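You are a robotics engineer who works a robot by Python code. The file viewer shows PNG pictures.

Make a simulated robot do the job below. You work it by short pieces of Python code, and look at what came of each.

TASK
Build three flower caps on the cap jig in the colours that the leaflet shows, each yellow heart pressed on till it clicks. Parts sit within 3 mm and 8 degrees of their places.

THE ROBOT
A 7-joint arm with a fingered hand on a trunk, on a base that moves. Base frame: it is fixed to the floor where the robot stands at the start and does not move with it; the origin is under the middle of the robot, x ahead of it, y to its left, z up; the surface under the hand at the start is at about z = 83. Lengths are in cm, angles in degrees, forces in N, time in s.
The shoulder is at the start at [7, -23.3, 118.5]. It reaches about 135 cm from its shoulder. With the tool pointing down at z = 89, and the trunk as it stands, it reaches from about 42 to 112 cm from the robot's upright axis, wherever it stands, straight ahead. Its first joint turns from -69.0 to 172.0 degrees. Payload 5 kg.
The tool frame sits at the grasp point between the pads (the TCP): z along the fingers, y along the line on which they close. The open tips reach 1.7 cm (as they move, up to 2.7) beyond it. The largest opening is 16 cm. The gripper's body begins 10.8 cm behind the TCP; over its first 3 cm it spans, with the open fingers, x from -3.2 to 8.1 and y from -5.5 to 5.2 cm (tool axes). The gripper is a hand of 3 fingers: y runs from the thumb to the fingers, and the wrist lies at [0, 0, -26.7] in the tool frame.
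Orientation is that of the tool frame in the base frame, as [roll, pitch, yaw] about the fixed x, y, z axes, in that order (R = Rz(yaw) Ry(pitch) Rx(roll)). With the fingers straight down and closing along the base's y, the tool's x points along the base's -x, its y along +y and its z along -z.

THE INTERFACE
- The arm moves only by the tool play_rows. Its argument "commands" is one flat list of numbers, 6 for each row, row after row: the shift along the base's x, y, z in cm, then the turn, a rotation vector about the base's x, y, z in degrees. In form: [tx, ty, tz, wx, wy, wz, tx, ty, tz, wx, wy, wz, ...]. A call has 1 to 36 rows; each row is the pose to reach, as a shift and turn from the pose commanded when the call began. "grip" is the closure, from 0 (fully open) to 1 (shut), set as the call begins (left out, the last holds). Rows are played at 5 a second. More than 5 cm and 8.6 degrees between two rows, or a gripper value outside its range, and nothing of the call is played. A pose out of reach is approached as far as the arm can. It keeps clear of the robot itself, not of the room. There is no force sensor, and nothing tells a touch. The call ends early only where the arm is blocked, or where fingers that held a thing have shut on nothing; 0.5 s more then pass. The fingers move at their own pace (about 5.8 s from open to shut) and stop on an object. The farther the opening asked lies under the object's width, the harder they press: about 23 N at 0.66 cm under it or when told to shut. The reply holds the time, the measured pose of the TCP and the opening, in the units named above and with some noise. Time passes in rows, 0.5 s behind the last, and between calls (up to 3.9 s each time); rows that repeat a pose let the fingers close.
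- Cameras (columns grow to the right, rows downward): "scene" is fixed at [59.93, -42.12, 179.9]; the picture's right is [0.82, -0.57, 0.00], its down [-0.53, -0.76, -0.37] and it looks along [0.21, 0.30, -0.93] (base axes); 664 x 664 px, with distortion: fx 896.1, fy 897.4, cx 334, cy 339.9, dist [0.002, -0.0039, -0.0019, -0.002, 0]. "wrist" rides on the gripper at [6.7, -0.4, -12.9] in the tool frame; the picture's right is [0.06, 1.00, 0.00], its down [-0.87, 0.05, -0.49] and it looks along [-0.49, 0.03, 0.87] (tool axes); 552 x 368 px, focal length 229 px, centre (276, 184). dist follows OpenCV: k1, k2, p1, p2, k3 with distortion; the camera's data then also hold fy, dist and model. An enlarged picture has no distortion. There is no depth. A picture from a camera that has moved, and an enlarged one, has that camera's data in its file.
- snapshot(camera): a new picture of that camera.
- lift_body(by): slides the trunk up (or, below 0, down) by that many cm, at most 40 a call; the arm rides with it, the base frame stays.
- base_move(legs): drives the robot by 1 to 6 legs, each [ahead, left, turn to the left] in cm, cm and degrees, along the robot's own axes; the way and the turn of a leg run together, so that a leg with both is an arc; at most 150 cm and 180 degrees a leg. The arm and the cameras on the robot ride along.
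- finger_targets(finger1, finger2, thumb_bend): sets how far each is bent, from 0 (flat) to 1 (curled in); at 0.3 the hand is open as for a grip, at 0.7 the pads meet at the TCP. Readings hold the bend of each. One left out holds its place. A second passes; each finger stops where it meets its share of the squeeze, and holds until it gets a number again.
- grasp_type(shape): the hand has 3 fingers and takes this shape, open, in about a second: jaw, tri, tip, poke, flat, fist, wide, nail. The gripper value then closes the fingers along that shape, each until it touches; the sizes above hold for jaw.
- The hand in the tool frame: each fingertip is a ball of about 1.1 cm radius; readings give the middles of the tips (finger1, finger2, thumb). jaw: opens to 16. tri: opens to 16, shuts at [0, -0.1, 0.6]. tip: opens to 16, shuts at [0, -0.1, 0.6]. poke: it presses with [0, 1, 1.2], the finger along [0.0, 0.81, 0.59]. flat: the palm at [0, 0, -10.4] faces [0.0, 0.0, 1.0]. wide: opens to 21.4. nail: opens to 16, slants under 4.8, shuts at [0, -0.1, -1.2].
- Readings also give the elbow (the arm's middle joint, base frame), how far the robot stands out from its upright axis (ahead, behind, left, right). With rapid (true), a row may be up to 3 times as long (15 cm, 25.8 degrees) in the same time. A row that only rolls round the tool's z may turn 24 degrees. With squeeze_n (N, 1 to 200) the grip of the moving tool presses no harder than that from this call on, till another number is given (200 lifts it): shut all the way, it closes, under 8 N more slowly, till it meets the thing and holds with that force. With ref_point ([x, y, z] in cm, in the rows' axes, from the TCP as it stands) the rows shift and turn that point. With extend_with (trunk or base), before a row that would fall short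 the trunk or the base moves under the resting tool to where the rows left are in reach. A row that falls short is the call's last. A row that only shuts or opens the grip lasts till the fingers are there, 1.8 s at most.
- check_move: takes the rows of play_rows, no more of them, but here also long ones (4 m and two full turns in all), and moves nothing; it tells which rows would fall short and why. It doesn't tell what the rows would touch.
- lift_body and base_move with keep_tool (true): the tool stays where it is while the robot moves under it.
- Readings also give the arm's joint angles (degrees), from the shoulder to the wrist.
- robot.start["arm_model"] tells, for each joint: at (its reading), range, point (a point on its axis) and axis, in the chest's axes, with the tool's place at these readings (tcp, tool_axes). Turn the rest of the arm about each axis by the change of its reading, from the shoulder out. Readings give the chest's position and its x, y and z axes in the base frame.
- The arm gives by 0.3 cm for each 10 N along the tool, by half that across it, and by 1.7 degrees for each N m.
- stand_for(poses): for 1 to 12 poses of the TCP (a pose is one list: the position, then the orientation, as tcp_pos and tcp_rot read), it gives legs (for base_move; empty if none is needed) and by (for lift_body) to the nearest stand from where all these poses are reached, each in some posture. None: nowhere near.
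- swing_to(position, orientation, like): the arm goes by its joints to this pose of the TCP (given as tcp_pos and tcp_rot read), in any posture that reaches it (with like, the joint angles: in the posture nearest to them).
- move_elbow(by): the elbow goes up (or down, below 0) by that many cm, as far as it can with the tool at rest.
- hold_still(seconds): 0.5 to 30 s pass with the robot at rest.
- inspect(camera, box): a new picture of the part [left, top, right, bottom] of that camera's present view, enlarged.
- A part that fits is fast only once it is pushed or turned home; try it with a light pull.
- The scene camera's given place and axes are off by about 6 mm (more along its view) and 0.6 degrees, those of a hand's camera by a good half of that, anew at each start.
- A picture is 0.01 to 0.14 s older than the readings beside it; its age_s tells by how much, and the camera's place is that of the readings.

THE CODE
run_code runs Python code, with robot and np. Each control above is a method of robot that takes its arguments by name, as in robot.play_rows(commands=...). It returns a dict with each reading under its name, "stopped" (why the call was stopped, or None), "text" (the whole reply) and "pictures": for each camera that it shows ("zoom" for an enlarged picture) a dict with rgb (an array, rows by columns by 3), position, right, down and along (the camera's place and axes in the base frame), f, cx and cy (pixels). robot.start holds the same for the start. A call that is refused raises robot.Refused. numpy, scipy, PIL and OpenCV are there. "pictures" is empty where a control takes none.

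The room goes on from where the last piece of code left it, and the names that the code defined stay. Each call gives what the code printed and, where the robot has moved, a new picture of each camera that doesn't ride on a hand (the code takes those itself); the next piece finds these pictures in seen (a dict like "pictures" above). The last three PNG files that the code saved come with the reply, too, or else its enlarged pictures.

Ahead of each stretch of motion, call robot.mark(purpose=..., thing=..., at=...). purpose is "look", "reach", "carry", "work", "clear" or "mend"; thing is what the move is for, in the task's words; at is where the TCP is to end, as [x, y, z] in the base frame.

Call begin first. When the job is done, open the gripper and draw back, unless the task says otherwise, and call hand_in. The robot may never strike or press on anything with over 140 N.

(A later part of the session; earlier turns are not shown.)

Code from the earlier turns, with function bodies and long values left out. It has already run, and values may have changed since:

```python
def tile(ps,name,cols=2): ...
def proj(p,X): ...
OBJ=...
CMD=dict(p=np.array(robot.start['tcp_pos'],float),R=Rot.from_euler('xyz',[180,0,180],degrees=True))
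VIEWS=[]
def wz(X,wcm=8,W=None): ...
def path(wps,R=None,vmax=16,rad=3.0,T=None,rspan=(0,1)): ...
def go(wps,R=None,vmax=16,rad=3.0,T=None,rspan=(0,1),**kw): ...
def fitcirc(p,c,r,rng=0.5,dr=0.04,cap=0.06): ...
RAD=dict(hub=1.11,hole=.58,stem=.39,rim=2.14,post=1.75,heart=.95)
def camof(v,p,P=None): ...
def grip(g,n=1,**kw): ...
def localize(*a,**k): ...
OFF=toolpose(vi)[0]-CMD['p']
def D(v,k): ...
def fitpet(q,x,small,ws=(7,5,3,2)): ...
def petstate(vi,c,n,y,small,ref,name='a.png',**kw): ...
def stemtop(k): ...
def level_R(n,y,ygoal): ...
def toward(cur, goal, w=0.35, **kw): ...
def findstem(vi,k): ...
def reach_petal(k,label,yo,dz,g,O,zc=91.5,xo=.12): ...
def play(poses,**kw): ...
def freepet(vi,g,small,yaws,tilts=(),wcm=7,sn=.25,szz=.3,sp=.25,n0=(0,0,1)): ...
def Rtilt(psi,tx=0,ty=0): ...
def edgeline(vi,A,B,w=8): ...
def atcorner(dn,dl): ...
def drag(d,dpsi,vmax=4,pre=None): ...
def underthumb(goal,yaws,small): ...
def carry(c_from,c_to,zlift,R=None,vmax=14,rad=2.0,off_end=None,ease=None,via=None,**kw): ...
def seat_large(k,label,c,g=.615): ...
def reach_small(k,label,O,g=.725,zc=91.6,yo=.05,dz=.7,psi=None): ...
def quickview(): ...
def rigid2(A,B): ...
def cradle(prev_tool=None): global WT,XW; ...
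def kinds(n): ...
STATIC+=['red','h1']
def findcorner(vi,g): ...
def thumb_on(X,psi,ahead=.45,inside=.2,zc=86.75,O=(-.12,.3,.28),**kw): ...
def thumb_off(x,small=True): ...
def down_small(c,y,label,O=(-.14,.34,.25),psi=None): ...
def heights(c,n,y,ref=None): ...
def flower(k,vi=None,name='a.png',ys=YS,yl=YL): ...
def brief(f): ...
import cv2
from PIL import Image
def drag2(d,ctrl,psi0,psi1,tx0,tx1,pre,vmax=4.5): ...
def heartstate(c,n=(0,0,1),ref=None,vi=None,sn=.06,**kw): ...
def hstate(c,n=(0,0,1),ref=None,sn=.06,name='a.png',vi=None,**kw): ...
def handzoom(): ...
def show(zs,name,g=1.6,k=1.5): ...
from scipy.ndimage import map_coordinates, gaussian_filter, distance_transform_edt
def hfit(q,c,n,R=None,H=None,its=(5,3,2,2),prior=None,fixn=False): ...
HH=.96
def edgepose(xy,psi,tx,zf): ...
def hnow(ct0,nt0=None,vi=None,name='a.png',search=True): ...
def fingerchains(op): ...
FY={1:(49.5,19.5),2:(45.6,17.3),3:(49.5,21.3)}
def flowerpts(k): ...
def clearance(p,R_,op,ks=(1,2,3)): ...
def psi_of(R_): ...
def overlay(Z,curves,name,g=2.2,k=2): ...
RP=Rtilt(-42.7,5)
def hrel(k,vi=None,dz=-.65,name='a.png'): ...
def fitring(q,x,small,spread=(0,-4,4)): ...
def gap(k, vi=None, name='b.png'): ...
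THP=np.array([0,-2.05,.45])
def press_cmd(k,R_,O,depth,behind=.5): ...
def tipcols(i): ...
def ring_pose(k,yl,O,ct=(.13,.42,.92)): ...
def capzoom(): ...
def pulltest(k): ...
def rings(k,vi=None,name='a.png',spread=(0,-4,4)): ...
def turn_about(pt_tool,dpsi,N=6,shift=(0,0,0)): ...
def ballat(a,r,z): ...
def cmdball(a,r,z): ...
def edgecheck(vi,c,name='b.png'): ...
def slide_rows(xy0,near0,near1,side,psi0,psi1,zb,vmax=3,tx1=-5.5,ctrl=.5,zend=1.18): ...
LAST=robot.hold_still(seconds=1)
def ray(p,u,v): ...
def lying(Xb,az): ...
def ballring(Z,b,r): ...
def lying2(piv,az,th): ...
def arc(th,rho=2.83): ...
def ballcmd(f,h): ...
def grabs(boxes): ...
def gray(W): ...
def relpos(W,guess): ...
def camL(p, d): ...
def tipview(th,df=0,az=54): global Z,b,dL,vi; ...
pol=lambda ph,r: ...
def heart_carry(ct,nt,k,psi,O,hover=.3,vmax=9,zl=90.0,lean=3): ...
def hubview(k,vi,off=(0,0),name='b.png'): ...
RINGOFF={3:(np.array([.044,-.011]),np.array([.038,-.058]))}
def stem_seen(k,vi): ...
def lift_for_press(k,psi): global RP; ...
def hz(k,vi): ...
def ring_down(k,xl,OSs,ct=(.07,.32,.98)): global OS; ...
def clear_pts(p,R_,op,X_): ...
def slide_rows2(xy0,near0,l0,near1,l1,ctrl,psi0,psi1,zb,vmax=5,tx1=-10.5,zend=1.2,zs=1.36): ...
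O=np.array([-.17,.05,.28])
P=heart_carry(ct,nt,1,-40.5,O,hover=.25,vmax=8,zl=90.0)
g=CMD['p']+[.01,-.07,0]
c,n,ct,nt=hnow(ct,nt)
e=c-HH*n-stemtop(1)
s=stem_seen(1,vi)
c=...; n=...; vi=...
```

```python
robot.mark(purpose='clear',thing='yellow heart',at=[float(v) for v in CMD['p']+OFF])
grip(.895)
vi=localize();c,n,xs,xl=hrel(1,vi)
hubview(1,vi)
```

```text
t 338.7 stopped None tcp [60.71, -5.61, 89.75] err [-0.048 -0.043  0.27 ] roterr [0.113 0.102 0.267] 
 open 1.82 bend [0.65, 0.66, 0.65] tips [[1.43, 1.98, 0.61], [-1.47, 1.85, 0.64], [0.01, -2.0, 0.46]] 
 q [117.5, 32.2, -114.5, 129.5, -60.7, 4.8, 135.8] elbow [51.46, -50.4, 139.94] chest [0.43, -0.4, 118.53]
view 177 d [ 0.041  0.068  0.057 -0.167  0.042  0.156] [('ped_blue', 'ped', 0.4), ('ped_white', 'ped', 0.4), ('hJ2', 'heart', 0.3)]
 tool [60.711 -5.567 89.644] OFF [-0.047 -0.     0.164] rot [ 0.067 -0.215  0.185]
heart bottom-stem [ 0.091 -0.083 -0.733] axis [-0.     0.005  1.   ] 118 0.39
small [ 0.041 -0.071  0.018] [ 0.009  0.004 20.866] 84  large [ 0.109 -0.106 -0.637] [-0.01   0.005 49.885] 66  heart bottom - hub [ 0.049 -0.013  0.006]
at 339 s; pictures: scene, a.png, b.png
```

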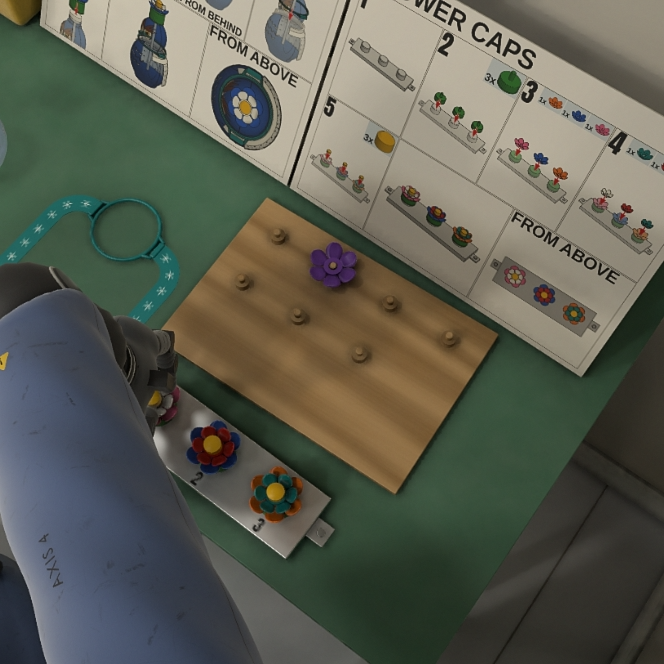

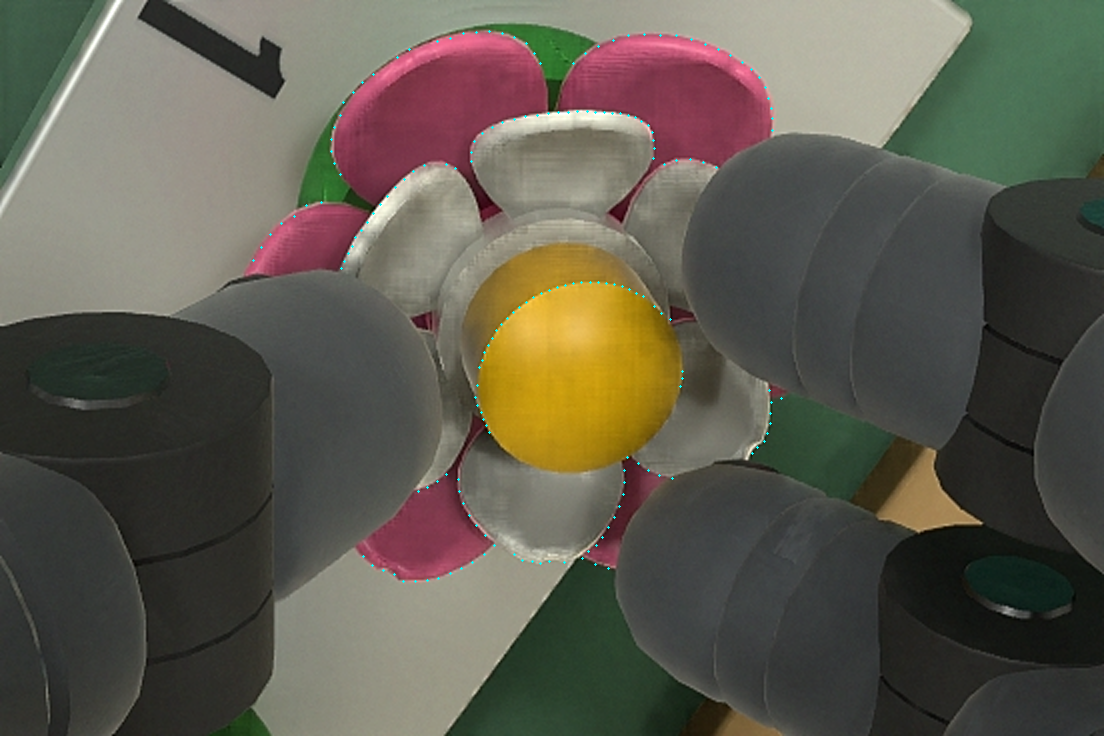

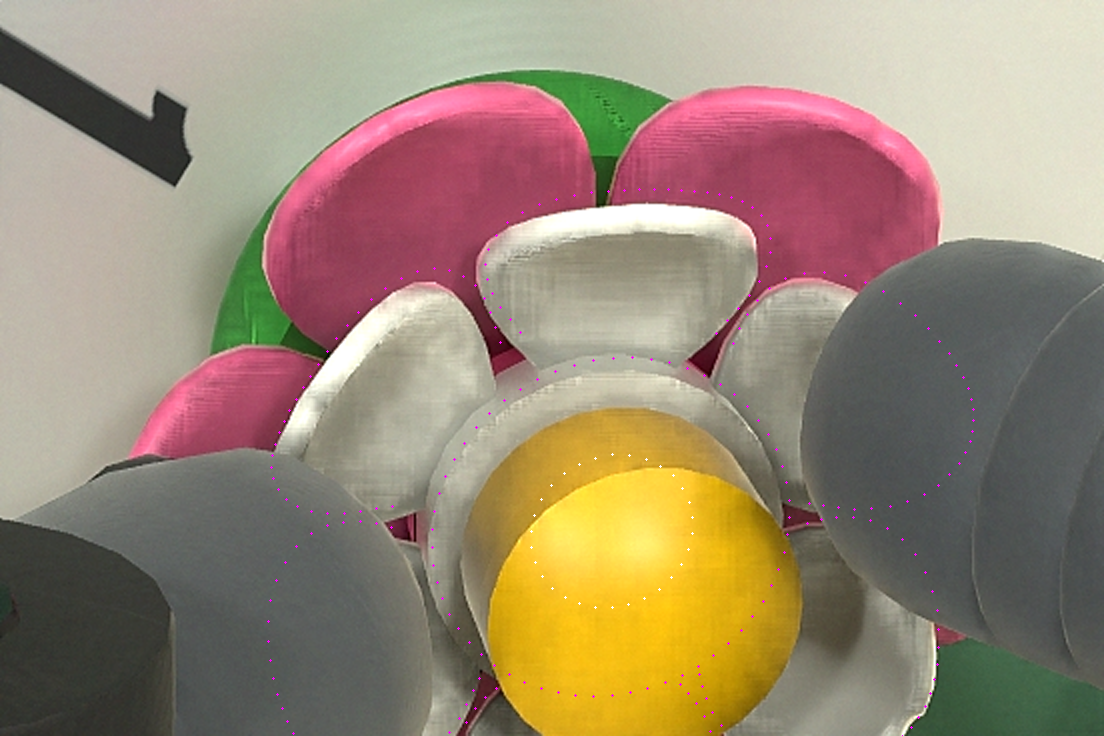

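```python
FY[1]=(49.9,20.9)
lift_for_press(1,-40.5)
vi=gap(1); c,n,xs,xl=hrel(1,vi)
print(hz(2,vi),hz(1,vi))
print(THP, LAST['fingertips'])
```

```text
t 340.7 stopped None tcp [60.9, -5.04, 91.03] err [-0.312 -0.005  0.25 ] roterr [0.13  0.152 0.2  ] 
 open 1.69 bend [0.66, 0.66, 0.66] tips [[1.49, 1.87, 0.71], [-1.41, 1.86, 0.63], [-0.04, -2.08, 0.47]] 
 q [119.6, 22.5, -115.7, 120.5, -68.4, 20.2, 134.8] elbow [54.22, -41.62, 143.28] chest [0.5, -0.29, 118.3]
view 178 d [ 0.093  0.07   0.083 -0.003 -0.186  0.16 ] [('ped_orange', 'ped', 0.5), ('ped_white', 'ped', 0.6), ('hJ2', 'heart', 0.5)]
 tool [60.951 -5.019 91.081] OFF [-0.262  0.016  0.3  ] rot [ 0.032  0.055 -0.168]
edges at r [0.72  0.756 0.808 0.856 0.912 0.956 1.02  1.08  1.164 1.22  1.268 1.376 1.42 ] [0.5 0.4 0.4 6.2 1.3 0.8 0.7 5.1 2.2 1.  2.1 0.4 0.5] tan view 0.345
heart bottom-stem [ 0.053 -0.042 -0.726] axis [-0.002  0.004  1.   ] 109 0.17
small [0.013 0.024 0.091] [ 0.007 -0.005 20.274] 98  large [ 0.058 -0.052 -0.604] [-0.009  0.002 49.865] 75  heart bottom - hub [ 0.04  -0.066 -0.06 ]
(array([ 63.525, -13.195,  88.567]), array([ 0.001, -0.   ,  1.   ]), 302, np.float64(0.25)) (array([60.864, -5.042, 88.667]), array([ 0.005, -0.002,  1.   ]), 115, np.float64(0.44))
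[ 0.   -2.05  0.45] [[1.49, 1.87, 0.71], [-1.41, 1.86, 0.63], [-0.04, -2.08, 0.47]]
at 341 s; pictures: scene, b.png, a.png
```

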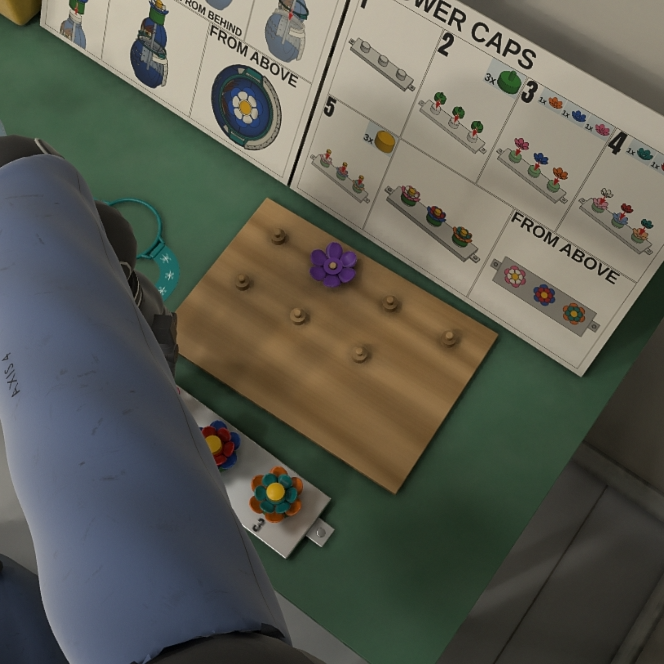

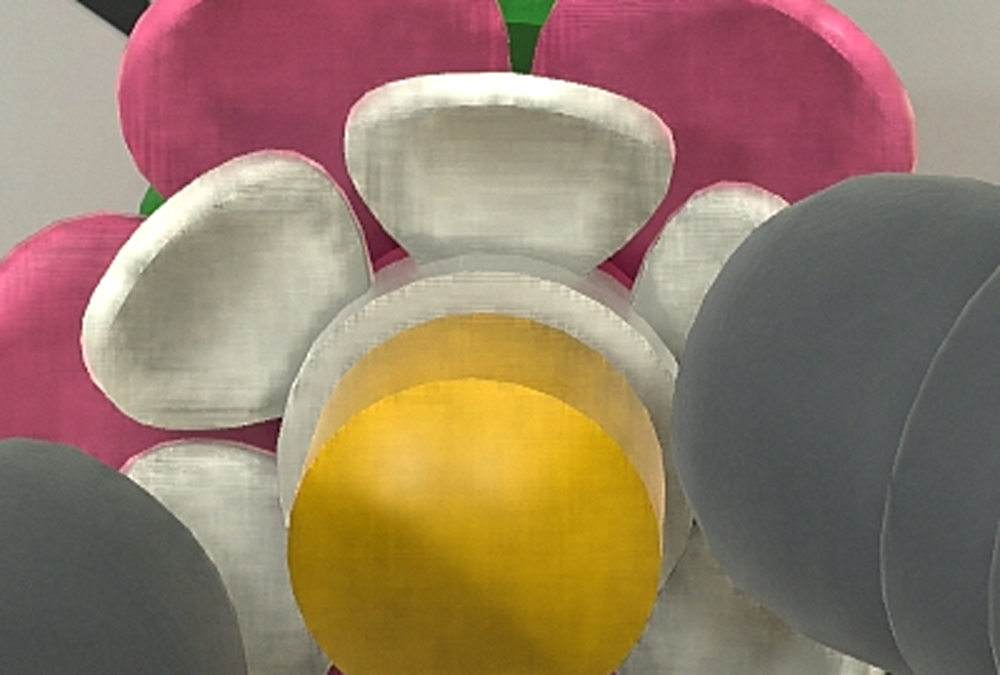

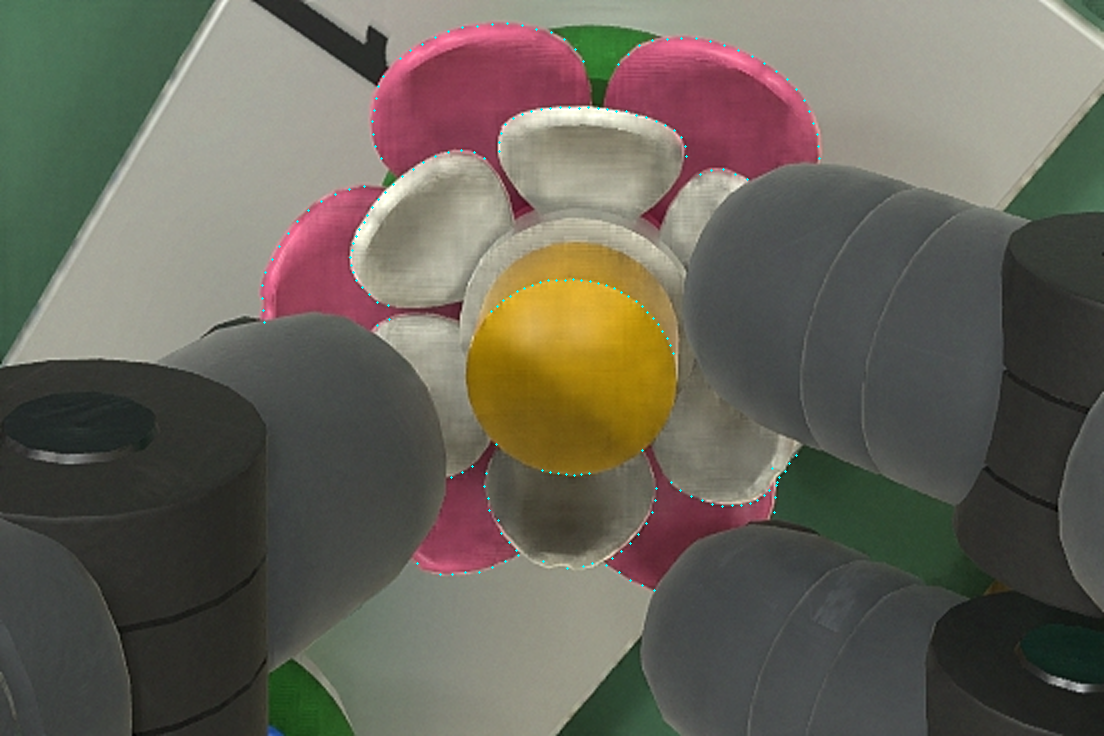

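```python
OBJ['capJ1'][:2]=c[:2]
FY[1]=(49.9,20.3)
O=np.array([-.22,.03,.28])
g0=press_cmd(1,RP,O,0)-[0,0,.04]
print(g0,CMD['p'],clearance(g0+O,RP,1.7))
robot.mark(purpose='work',thing='yellow heart (press till it clicks)',at=[float(v) for v in g0+O-[0,0,.15]])
play(path([g0+[0,0,.58],g0+[0,0,.15]],RP,vmax=4,rad=.4)+[(g0-[0,0,z],RP) for z in (.05,.3,.55,.75,.9)])
vi=localize()
Z=wz(stemtop(1),8);tile([Z,VIEWS[vi]['W']],'a.png')
```

```text
[62.774 -3.127 90.034] [61.212 -5.035 90.78 ] [0.48 1.66 1.68]
t 343.2 stopped None tcp [62.43, -3.1, 90.24] err [-0.344  0.027  1.106] roterr [-0.543  0.596  0.001] 
 open 1.8 bend [0.66, 0.66, 0.65] tips [[1.49, 1.87, 0.71], [-1.41, 1.86, 0.63], [0.07, -2.04, 0.38]] 
 q [118.5, 19.5, -116.3, 116.6, -68.3, 21.0, 133.8] elbow [55.34, -38.83, 142.76] chest [0.26, -0.41, 118.58]
view 179 d [ 0.066  0.033  0.045 -0.076 -0.025  0.144] [('ped_white', 'ped', 0.4), ('hJ2', 'heart', 0.4)]
 tool [62.597 -3.149 90.224] OFF [-0.177 -0.022  1.09 ] rot [-0.586  0.394 -0.186]
at 343 s; pictures: scene, a.png
```

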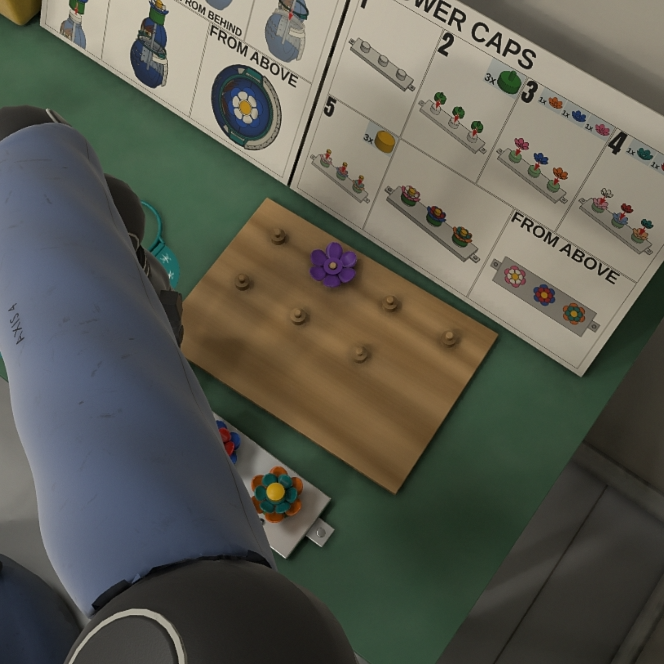

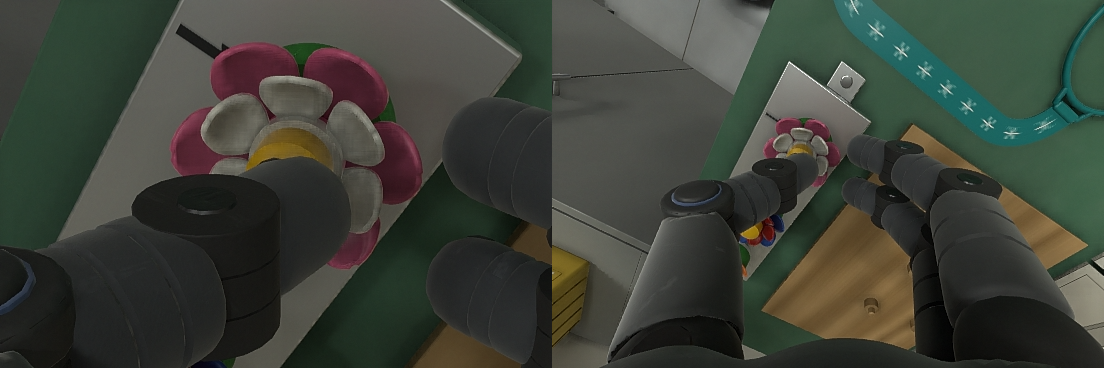

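```python
play([(g0+[0,0,z],RP) for z in (-.6,-.2,.25,.6)])
g,Rr=ring_pose(1,FY[1][0],O,ct=(.08,.33,.88))
robot.mark(purpose='reach',thing='flower cap 1',at=[float(v) for v in g+O])
print(g+[0,0,2.95],CMD['p'])
go([g+[0,0,2.95]],Rr,T=1.4,grip=.62)
vi=localize();c,n,xs,xl=hrel(1,vi)
print(hz(2,vi),hz(1,vi))
```

```text
t 344.6 stopped None tcp [62.58, -3.02, 90.84] err [-0.194  0.107  0.206] roterr [0.141 0.011 0.1  ] 
 open 1.52 bend [0.66, 0.66, 0.66] tips [[1.49, 1.87, 0.71], [-1.41, 1.86, 0.63], [-0.04, -2.11, 0.52]] 
 q [118.9, 20.2, -115.7, 117.4, -68.2, 20.6, 134.1] elbow [54.9, -39.6, 142.87] chest [0.58, -0.31, 118.39]
[60.946 -5.394 90.687] [62.774 -3.127 90.634]
t 346.3 stopped None tcp [60.68, -5.32, 91.07] err [-0.266  0.074  0.383] roterr [-0.129 -0.153  0.2  ] 
 open 6.06 bend [0.55, 0.55, 0.55] tips [[1.48, 4.04, 0.59], [-1.51, 4.03, 0.62], [0.04, -4.19, 0.44]] 
 q [119.3, 25.6, -114.9, 123.8, -66.3, 15.3, 135.7] elbow [52.96, -44.78, 142.61] chest [0.56, -0.36, 118.4]
view 180 d [ 0.02  -0.008  0.093 -0.117 -0.199  0.058] [('ped_blue', 'ped', 0.3), ('ped_teal', 'ped', 0.6), ('ped_white', 'ped', 0.6), ('hJ2', 'heart', 0.6), ('hJ3', 'heart', 0.6)]
 tool [60.791 -5.38  90.955] OFF [-0.155  0.014  0.268] rot [-0.194 -0.274 -0.099]
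heart bottom-stem [ 0.613 -0.392 -0.672] axis [-0.628  0.377  0.681] 85 0.13
small [ 0.005  0.016 -0.006] [ 0.002 -0.001 20.135] 147  large [ 0.054 -0.03  -0.634] [-0.016 -0.001 49.479] 132  heart bottom - hub [ 0.608 -0.407  0.091]
(array([ 62.873, -12.365,  89.725]), array([ 0.056, -0.053,  0.997]), 223, np.float64(0.89)) (array([60.901, -5.092, 88.448]), array([-0.006,  0.012,  1.   ]), 89, np.float64(0.15))
at 346 s; pictures: scene, a.png
```

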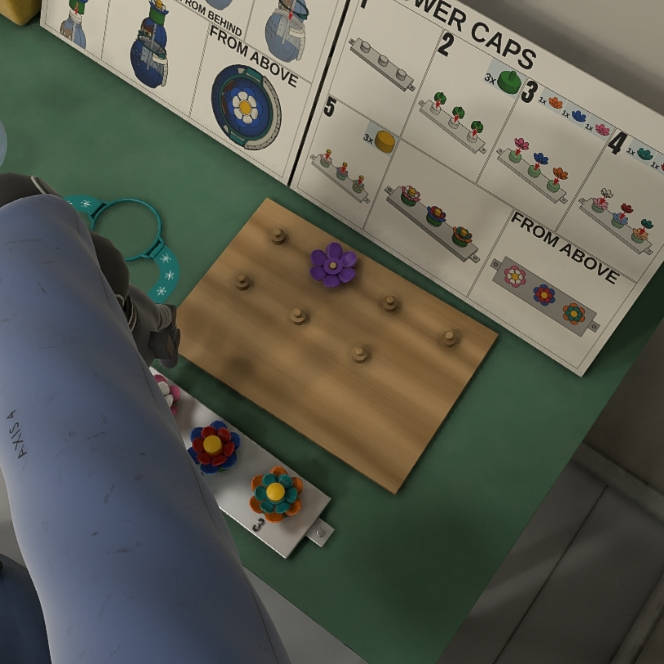

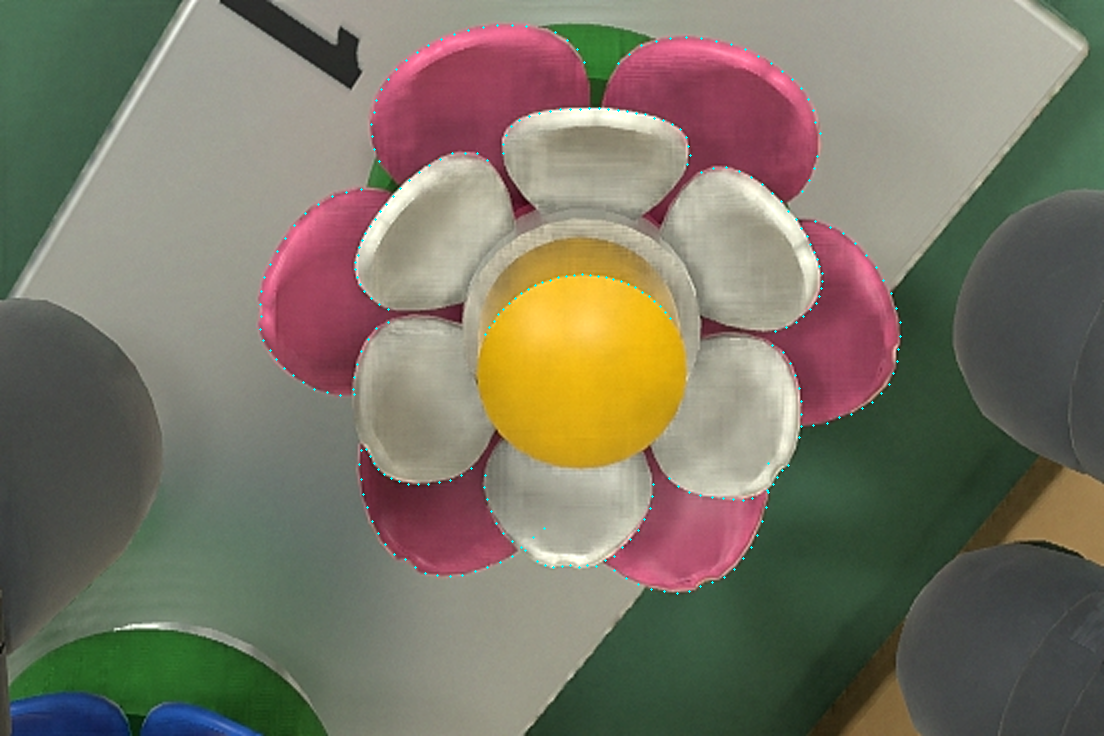

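```python
Zh=camof(vi,wz(stemtop(1),3.5));f=fitcirc(Zh,stemtop(1)+[0,0,.15],RAD['heart'],.2,.01);print(f['c'],f['r'],f['n'],RAD['heart'])
Zh=camof(vi,wz(stemtop(2),3.5));f=fitcirc(Zh,stemtop(2)+[0,0,.15],RAD['heart'],.2,.01);print(f['c'],f['r'],f['n'],RAD['heart'])
r=ring_down(1,xl,[-.17,.03,.27])
```

```text
[60.878 -5.07  88.524] 0.9189238878710052 120 0.9228399093765517
[ 63.571 -13.222  88.531] 0.9295497098541017 117 0.9228399093765517
[-0.007 -0.006 -2.993] [0.33 0.11 0.25]
t 347.6 stopped None tcp [60.73, -5.42, 88.13] err [-0.209 -0.02   0.436] roterr [ 0.012 -0.141 -0.1  ] 
 open 6.06 bend [0.55, 0.55, 0.55] tips [[1.48, 4.04, 0.59], [-1.51, 4.03, 0.62], [0.04, -4.19, 0.44]] 
 q [117.3, 25.2, -116.4, 123.7, -65.2, 12.5, 135.6] elbow [54.11, -44.14, 140.87] chest [0.57, -0.4, 118.38]
view 181 d [-0.01   0.067  0.076 -0.022 -0.06   0.165] [('ped_white', 'ped', 0.4), ('hJ2', 'heart', 0.3)]
 tool [60.836 -5.489 88.004] OFF [-0.103 -0.089  0.309] rot [-0.02  -0.255 -0.211]
small [0.02  0.021 0.006] [-0.003 -0.    19.968] 147  large [ 0.059 -0.014 -0.583] [-0.014 -0.004 49.481] 123 large in tool [0.195 0.38  0.97 ] psi -40.31054139308523
at 348 s; pictures: scene, a.png
```

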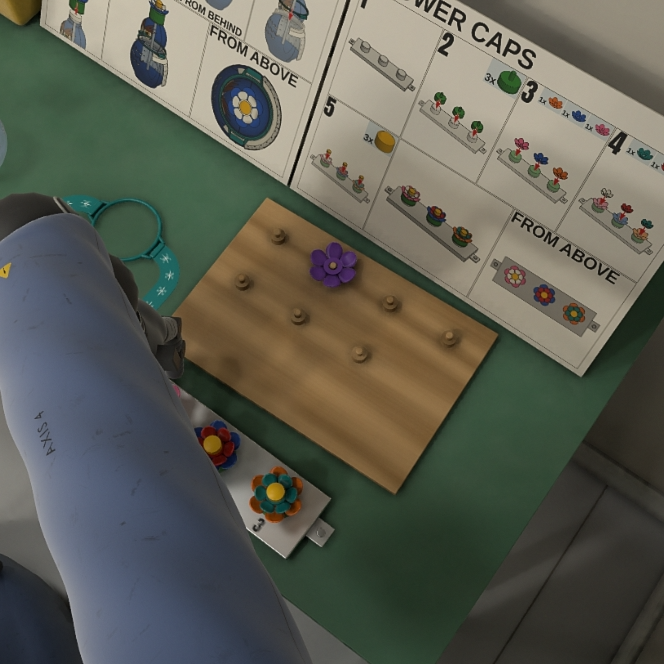

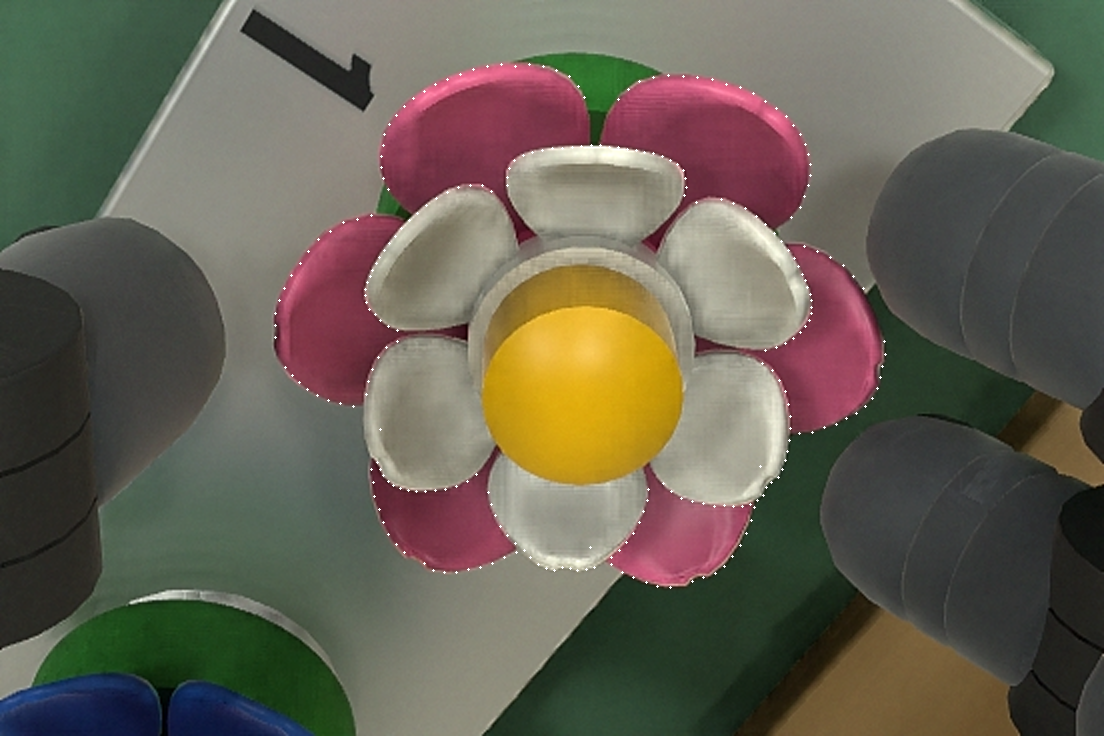

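```python
g=CMD['p']+CMD['R'].apply([.1,.04,0])
robot.mark(purpose='work',thing='flower cap 1 (light pull)',at=list(map(float,g+OFF+[0,0,.4])))
play([(g,CMD['R'])],grip=.706,squeeze_n=2.5)
def htop(k,vi,dz=0):
    Zh=wz(stemtop(k)+[0,0,dz],3.5)
    if Zh is None: return None
    f=fitcirc(camof(vi,Zh),stemtop(k)+[0,0,.15+dz],RAD['heart'],.25,.01);return f['c'],round(f['r'],3),f['n']
A=capzoom();ra=rings(1);va=len(VIEWS)-1;ha=htop(1,va)
play([(g+[0,0,z],CMD['R']) for z in (.1,.25,.38,.42)]);B=capzoom();rb=rings(1);vb=len(VIEWS)-1;hb=htop(1,vb,.35)
Image.fromarray(cv2.resize(np.clip(np.hstack([np.array(A['rgb']),np.array(B['rgb'])])*1.8,0,255).astype(np.uint8),None,fx=1.4,fy=1.4,interpolation=cv2.INTER_CUBIC)).save('b.png')
for Z in (A,B):
    im=np.array(Z['rgb']).astype(float);m=(im[...,1]>1.5*im[...,0])&(im[...,1]>2*im[...,2]);m=m[:120,270:300]
    print('cap lower edge row',np.mean([np.argmax(m[:,j]) for j in range(30)]))
print(ha,hb)
```

```text
t 348.3 stopped None tcp [60.64, -5.27, 88.13] err [-0.248  0.035  0.436] roterr [-0.064 -0.077  0.1  ] 
 open 5.05 bend [0.57, 0.57, 0.58] tips [[1.49, 3.56, 0.54], [-1.53, 3.74, 0.61], [-0.05, -3.79, 0.48]] 
 q [117.2, 25.1, -116.3, 123.8, -65.2, 12.5, 135.9] elbow [54.31, -44.21, 141.0] chest [0.55, -0.39, 118.38]
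view 182 d [-0.138  0.041  0.022 -0.024 -0.044  0.1  ] [('ped_white', 'ped', 0.4), ('hJ2', 'heart', 0.3)]
 tool [60.717 -5.36  87.963] OFF [-0.171 -0.055  0.269] rot [-0.033 -0.309 -0.151]
small [-0.041 -0.001 -0.01 ] [-0.001  0.001 20.346] 134  large [ 0.006 -0.043 -0.626] [-0.012  0.002 49.685] 116 large in tool [0.043 0.301 0.973] psi -40.250432111486724
t 349.3 stopped None tcp [60.58, -5.27, 88.35] err [-0.308  0.035  0.236] roterr [ 0.012 -0.141 -0.1  ] 
 open 4.84 bend [0.58, 0.58, 0.58] tips [[1.46, 3.44, 0.56], [-1.58, 3.46, 0.63], [0.0, -3.62, 0.52]] 
 q [117.5, 25.2, -116.0, 123.9, -65.4, 12.9, 135.9] elbow [53.75, -43.94, 141.13] chest [0.56, -0.4, 118.38]
view 183 d [ 0.012 -0.017  0.008 -0.032 -0.055  0.157] [('ped_white', 'ped', 0.4), ('hJ2', 'heart', 0.3)]
 tool [60.697 -5.367 88.42 ] OFF [-0.191 -0.061  0.305] rot [ 0.049 -0.296 -0.146]
small [-0.031  0.026  0.451] [ 0.014  0.012 19.765] 137  large [ 0.013  0.002 -0.162] [-0.001  0.011 49.955] 112 large in tool [0.056 0.357 0.965] psi -40.24538546564561
cap lower edge row 83.5
cap lower edge row 80.23333333333333
(array([60.861, -5.119, 88.524]), np.float64(0.922), 120) (array([60.89 , -5.085, 88.874]), np.float64(0.925), 119)
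at 349 s; pictures: scene, a.png, b.png
```

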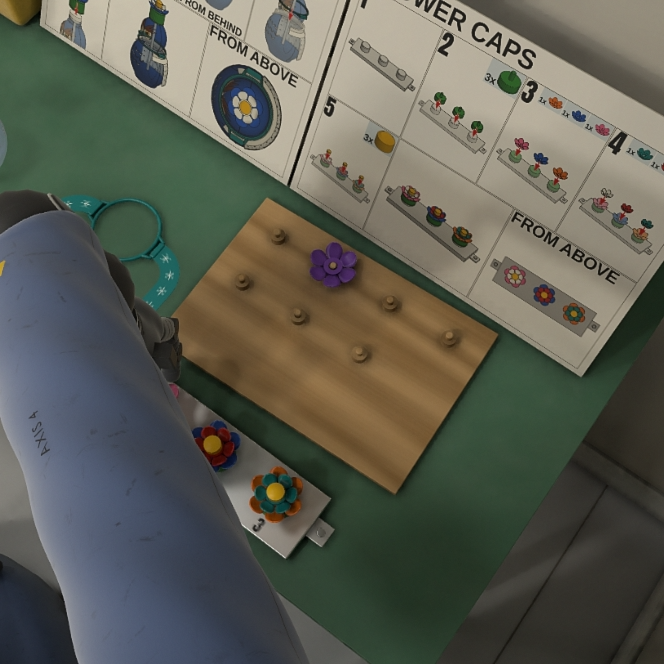

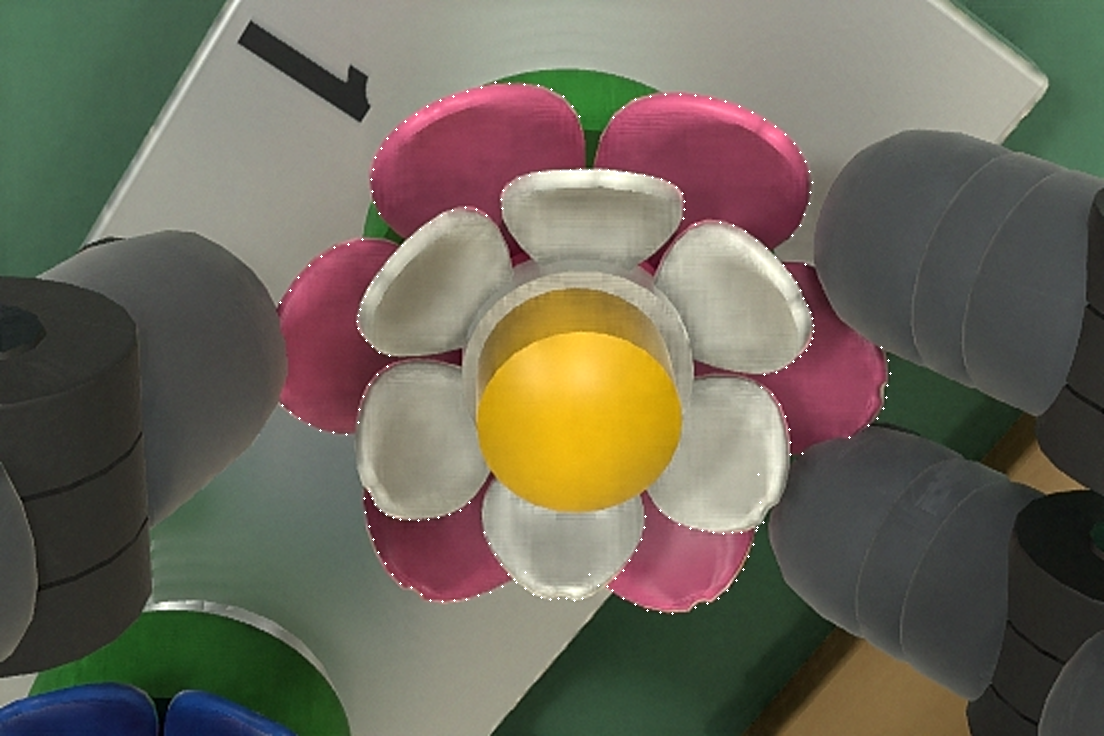

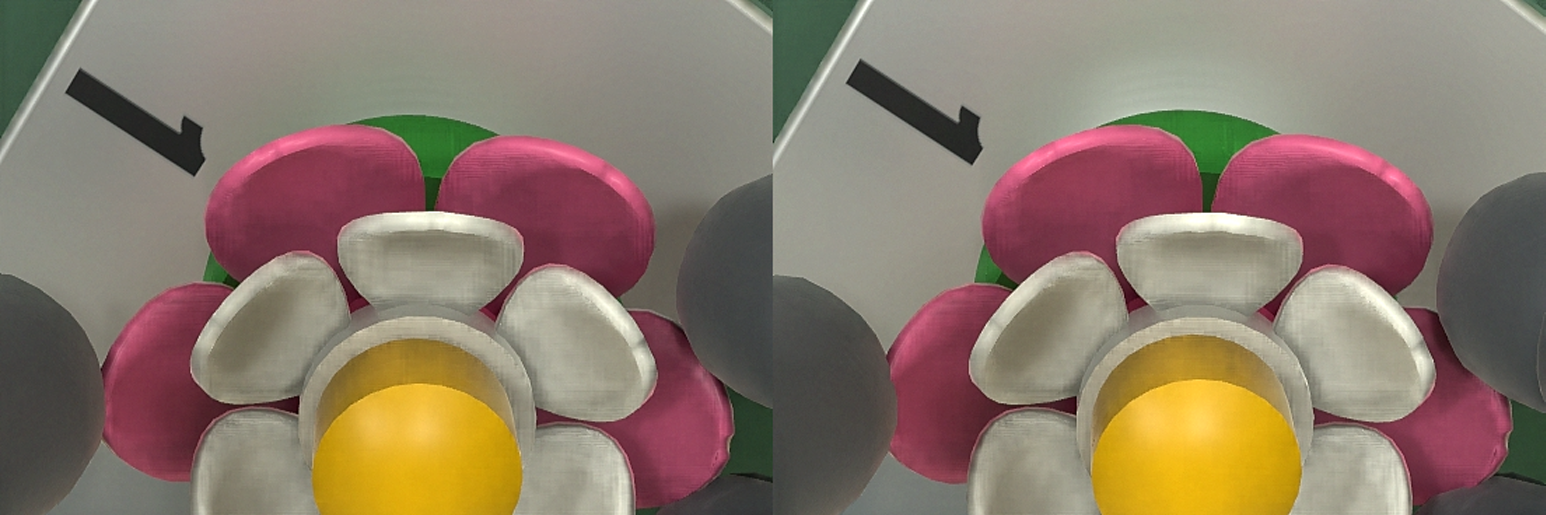

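```python
robot.mark(purpose='carry',thing='flower cap 1',at=list(map(float,g+OFF)))
play([(g+[0,0,z],CMD['R']) for z in (.3,.12,0,-.04)])
robot.mark(purpose='clear',thing='flower cap 1',at=list(map(float,g+OFF+[0,0,6])))
grip(.62)
r=rings(1);vi=len(VIEWS)-1
print(htop(1,vi),htop(2,vi))
C=capzoom();im=np.array(C['rgb']).astype(float);m=(im[...,1]>1.5*im[...,0])&(im[...,1]>2*im[...,2]);m=m[:120,270:300]
print('cap lower edge row',np.mean([np.argmax(m[:,j]) for j in range(30)]))
```

```text
t 350.4 stopped None tcp [60.61, -5.15, 88.05] err [-0.278  0.155  0.396] roterr [ 0.012 -0.141 -0.1  ] 
 open 4.84 bend [0.58, 0.58, 0.58] tips [[1.46, 3.44, 0.56], [-1.58, 3.46, 0.63], [0.0, -3.62, 0.52]] 
 q [117.1, 24.9, -116.1, 123.6, -65.3, 12.5, 135.9] elbow [54.36, -44.23, 140.77] chest [0.54, -0.4, 118.39]
t 351.4 stopped None tcp [60.64, -5.1, 88.0] err [-0.248  0.205  0.346] roterr [-0.064 -0.077  0.1  ] 
 open 5.98 bend [0.55, 0.55, 0.55] tips [[1.52, 4.02, 0.54], [-1.5, 3.96, 0.57], [-0.05, -4.14, 0.49]] 
 q [117.0, 24.9, -116.2, 123.6, -65.3, 12.4, 135.9] elbow [54.36, -44.23, 140.77] chest [0.56, -0.39, 118.38]
view 184 d [-0.02   0.065  0.199 -0.051 -0.045  0.197] [('ped_white', 'ped', 0.4), ('hJ2', 'heart', 0.3)]
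 tool [60.783 -5.148 87.893] OFF [-0.106  0.157  0.239] rot [ 0.028 -0.268 -0.175]
small [-0.019  0.114  0.003] [-0.003  0.001 19.579] 143  large [ 0.018  0.097 -0.595] [-0.014 -0.001 49.734] 122 large in tool [0.037 0.212 0.871] psi -40.27512591343976
(array([60.875, -5.009, 88.524]), np.float64(0.923), 120) (array([ 63.575, -13.235,  88.531]), np.float64(0.93), 116)
cap lower edge row 85.8
at 351 s; pictures: scene, a.png
```

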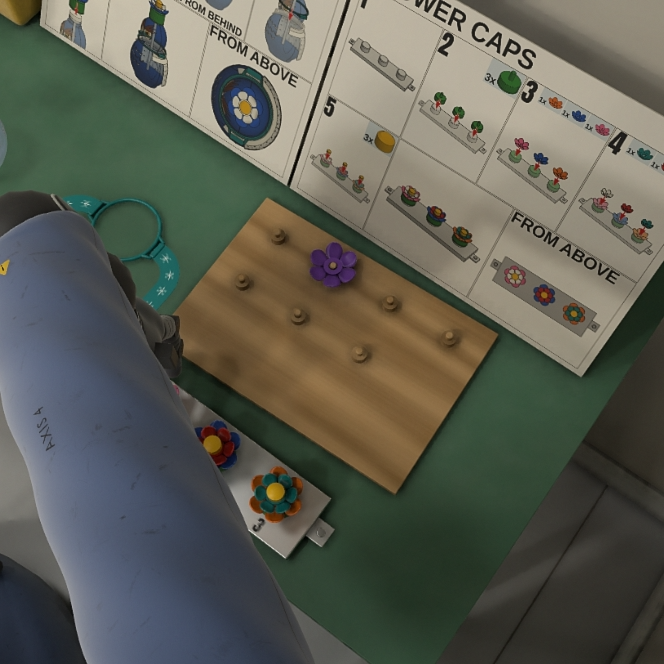

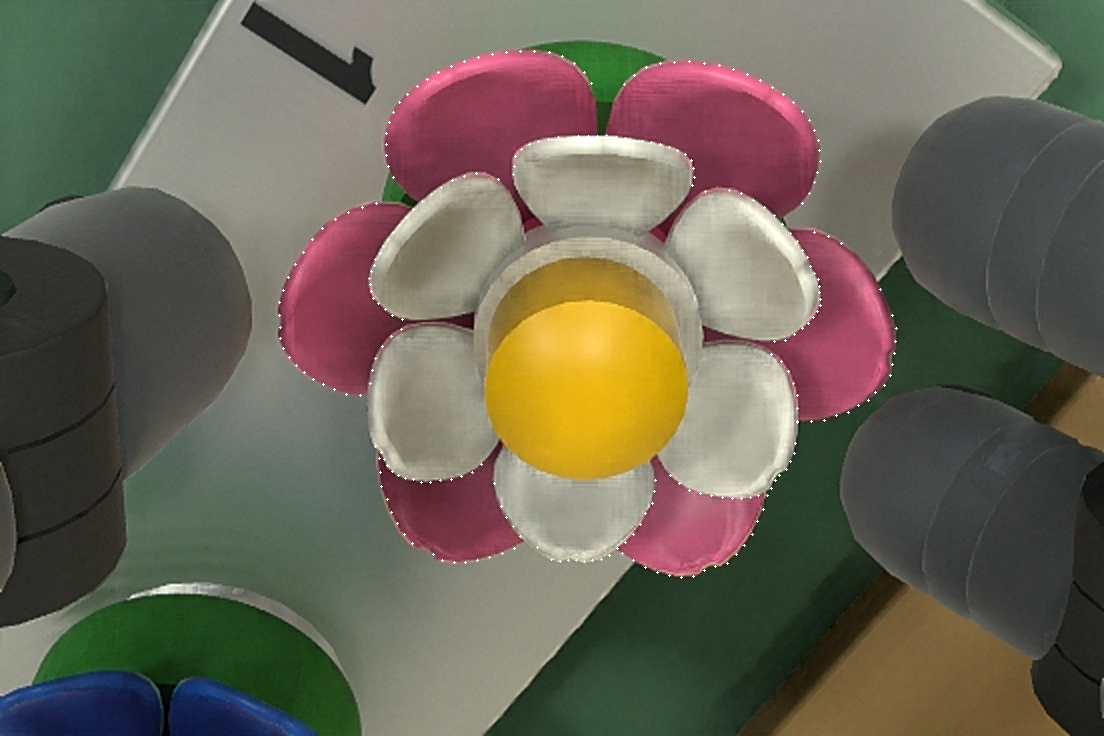

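```python
Za,Zb=camof(va,A),camof(vb,B)
def ray(Z,u,v):
    d=np.array(Z['along'])+(u-Z['cx'])/Z['f']*np.array(Z['right'])+(v-Z['cy'])/Z['f']*np.array(Z['down']);return d
def onz(Z,u,v,z):
    d=ray(Z,u,v);p=np.array(Z['position']);return p+d*(z-p[2])/d[2]
def rows(Z,u0,u1):
    im=gaussian_filter(np.array(Z['rgb']).astype(float),(.7,.7,0))[:,u0:u1].mean(1);G=np.linalg.norm(np.gradient(im,axis=0),axis=1)
    from scipy.signal import find_peaks
    pk,_=find_peaks(G,height=2.5,distance=4);return [round(float((G[k-2:k+3]*np.arange(k-2,k+3)).sum()/G[k-2:k+3].sum()),1) for k in pk if 3<k<360]
print('A',rows(A,306,312));print('B',rows(B,310,316))
for nm,v,z in (('cap lower edge',83.0,84.6),('cap upper edge',127,86.6)):
    X=onz(Za,309,v,z)
    print(nm,[(dz,np.round(proj(Zb,(X+[0,0,dz])[None])[0]-[309,v],1)) for dz in (0,.2,.35,.46)])
# the plate's digit as a still reference
a=cv2.cvtColor(np.array(A['rgb']),cv2.COLOR_RGB2GRAY).astype(np.float32);b=cv2.cvtColor(np.array(B['rgb']),cv2.COLOR_RGB2GRAY).astype(np.float32)
def tip(im):
    m=im[90:140,110:160]<35;vv,uu=np.nonzero(m);return uu.max()+110,vv.max()+90
print('digit tip',tip(a),tip(b),'predicted',proj(Zb,onz(Za,*tip(a),84.5)[None])[0])
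print(A['f'])
```

```text
A [82.8, 126.2, 150.3, 152.9, 159.3, 163.0, 167.8, 176.6, 179.9, 184.9, 188.9, 213.1, 217.6, 225.9, 238.3, 242.1, 274.2]
B [79.6, 123.0, 144.5, 151.3, 164.5, 177.2, 185.0, 212.3, 217.5, 226.4, 229.5, 239.3, 271.2]
cap lower edge [(0, array([-0.4, -7.8])), (0.2, array([ 0.1, -4. ])), (0.35, array([ 0.6, -1.1])), (0.46, array([0.9, 1.1]))]
cap upper edge [(0, array([ -0.3, -10. ])), (0.2, array([ 0.3, -5.3])), (0.35, array([ 0.8, -1.7])), (0.46, array([1.2, 1. ]))]
digit tip (np.int64(145), np.int64(125)) (np.int64(149), np.int64(116)) predicted [148.325 116.446]
1170.3
at 351 s; pictures: none, as the robot has not moved
```

```python
Zc=camof(vi,C);print('C',rows(C,304,310))
for nm,v,z in (('cap lower edge',82.8,84.6),('cap upper edge',126.2,86.6)):
    X=onz(Za,309,v,z);print(nm,np.round(proj(Zc,X[None])[0],1))
print(robot.start['tcp_pos'],robot.start['tcp_rot'])
p0=CMD['p'].copy()
print(clearance(p0+OFF,CMD['R'],6.0),[clearance(p0+OFF+[0,0,z],CMD['R'],6.0) for z in (1,2,3)])
end=np.array([56.,-32.,104.])
P=path([p0+[0,0,12],end],CMD['R'],vmax=22,rad=6.0)
cm=np.concatenate([np.r_[p-p0,0,0,0] for p,_ in P]);print(len(P));print(robot.check_move(commands=[float(v) for v in cm])['text'][:400])
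```

```text
C [85.8, 129.9, 138.1, 154.8, 158.5, 163.5, 167.6, 171.6, 180.4, 186.1, 216.9, 222.5, 231.0, 246.8, 250.4, 278.8]
cap lower edge [294.3  89.4]
cap upper edge [292.7 133.5]
[67.34, 17.25, 105.89] [179.9, 0.0, 180.0]
[0.15 0.33 0.31] [array([0.41, 0.58, 0.56]), array([1.11, 1.24, 1.23]), array([1.98, 1.9 , 1.89])]
13
every row is in reach
fingertips at the last pose, as now bent (base frame): [[57.1, -27.9, 103.7], [59.4, -29.8, 103.7], [53.0, -35.1, 103.8]]
at 351 s; pictures: scene
```

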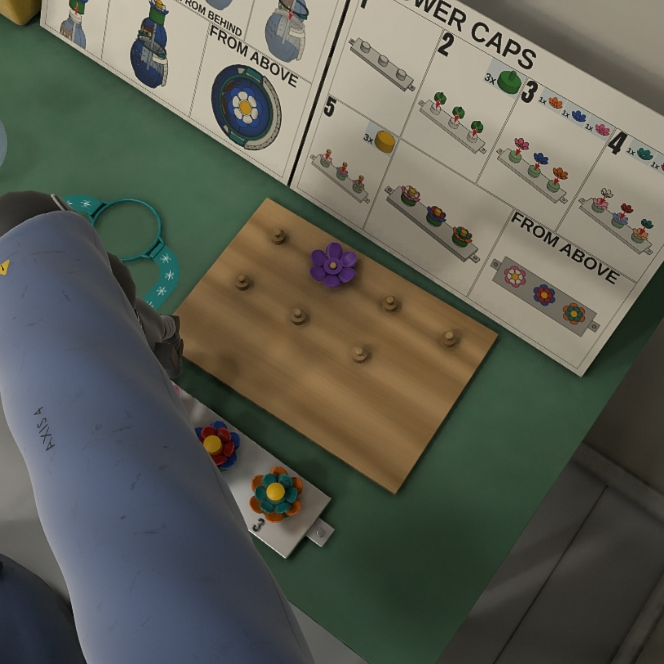

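```python
end=np.array([53.,-8.,103.])
robot.mark(purpose='clear',thing='flower caps',at=[float(v) for v in end])
go([p0+[0,0,11],end],CMD['R'],vmax=16,rad=5.0,grip=0)
vi=localize()
for k in (1,2,3):
    hub=OBJ['capJ%d'%k]+[0,0,.98];Z=wz(hub,7)
    if Z is None: continue
    Z=camof(vi,Z)
    xs,Es=fitring(Z,np.r_[hub,0,0,FY[k][1]],True);xl,El=fitring(Z,np.r_[hub-[0,0,.6],0,0,FY[k][0]],False)
    print(k,'small',xs[:3]-hub,xs[3:],len(Es),'large',xl[:3]-hub,xl[3:],len(El))
Zw=wz(stemtop(2),20)
Image.fromarray(cv2.resize(np.array(Zw['rgb']),None,fx=2,fy=2,interpolation=cv2.INTER_CUBIC)).save('a.png')
s1=robot.inspect(camera='scene',box=[95,330,345,580])['pictures']['zoom'];s2=robot.inspect(camera='scene',box=[480,230,610,360])['pictures']['zoom']
Image.fromarray(np.hstack([np.array(s1['rgb']),np.array(s2['rgb'])])).save('b.png')
```

```text
t 353.8 stopped None tcp [52.77, -8.15, 103.32] err [-0.23 -0.15  0.32] roterr [-0.052 -0.217  0.1  ] 
 open 15.96 bend [0.3, 0.3, 0.3] tips [[1.55, 9.09, 0.66], [-1.55, 9.0, 0.6], [0.03, -9.2, 0.43]] 
 q [130.7, 31.2, -107.8, 133.0, -69.5, 27.7, 141.4] elbow [45.59, -49.26, 150.38] chest [0.37, -0.37, 118.47]
view 185 d [ 0.086  0.039 -0.011 -0.046 -0.212  0.12 ] [('ped_pink', 'ped', 0.4), ('ped_blue', 'ped', 0.4), ('ped_teal', 'ped', 0.4), ('ped_white', 'ped', 0.5), ('hJ2', 'heart', 0.4), ('hJ3', 'heart', 0.4)]
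 tool [ 52.889  -8.034 103.36 ] OFF [-0.111 -0.034  0.36 ] rot [-0.173 -0.301 -0.083]
1 small [-0.022  0.115 -0.031] [-0.002  0.001 19.726] 154 large [ 0.02   0.111 -0.637] [-0.01   0.001 49.705] 135
2 small [ 0.009 -0.047 -0.024] [-0.001  0.011 17.953] 149 large [ 0.077 -0.104 -0.747] [-0.008  0.007 46.396] 85
3 small [ 0.036 -0.105 -0.169] [-0.014  0.017 22.068] 135 large [-0.001 -0.091 -0.614] [-0.008  0.004 51.722] 126
at 354 s; pictures: scene, a.png, b.png
```

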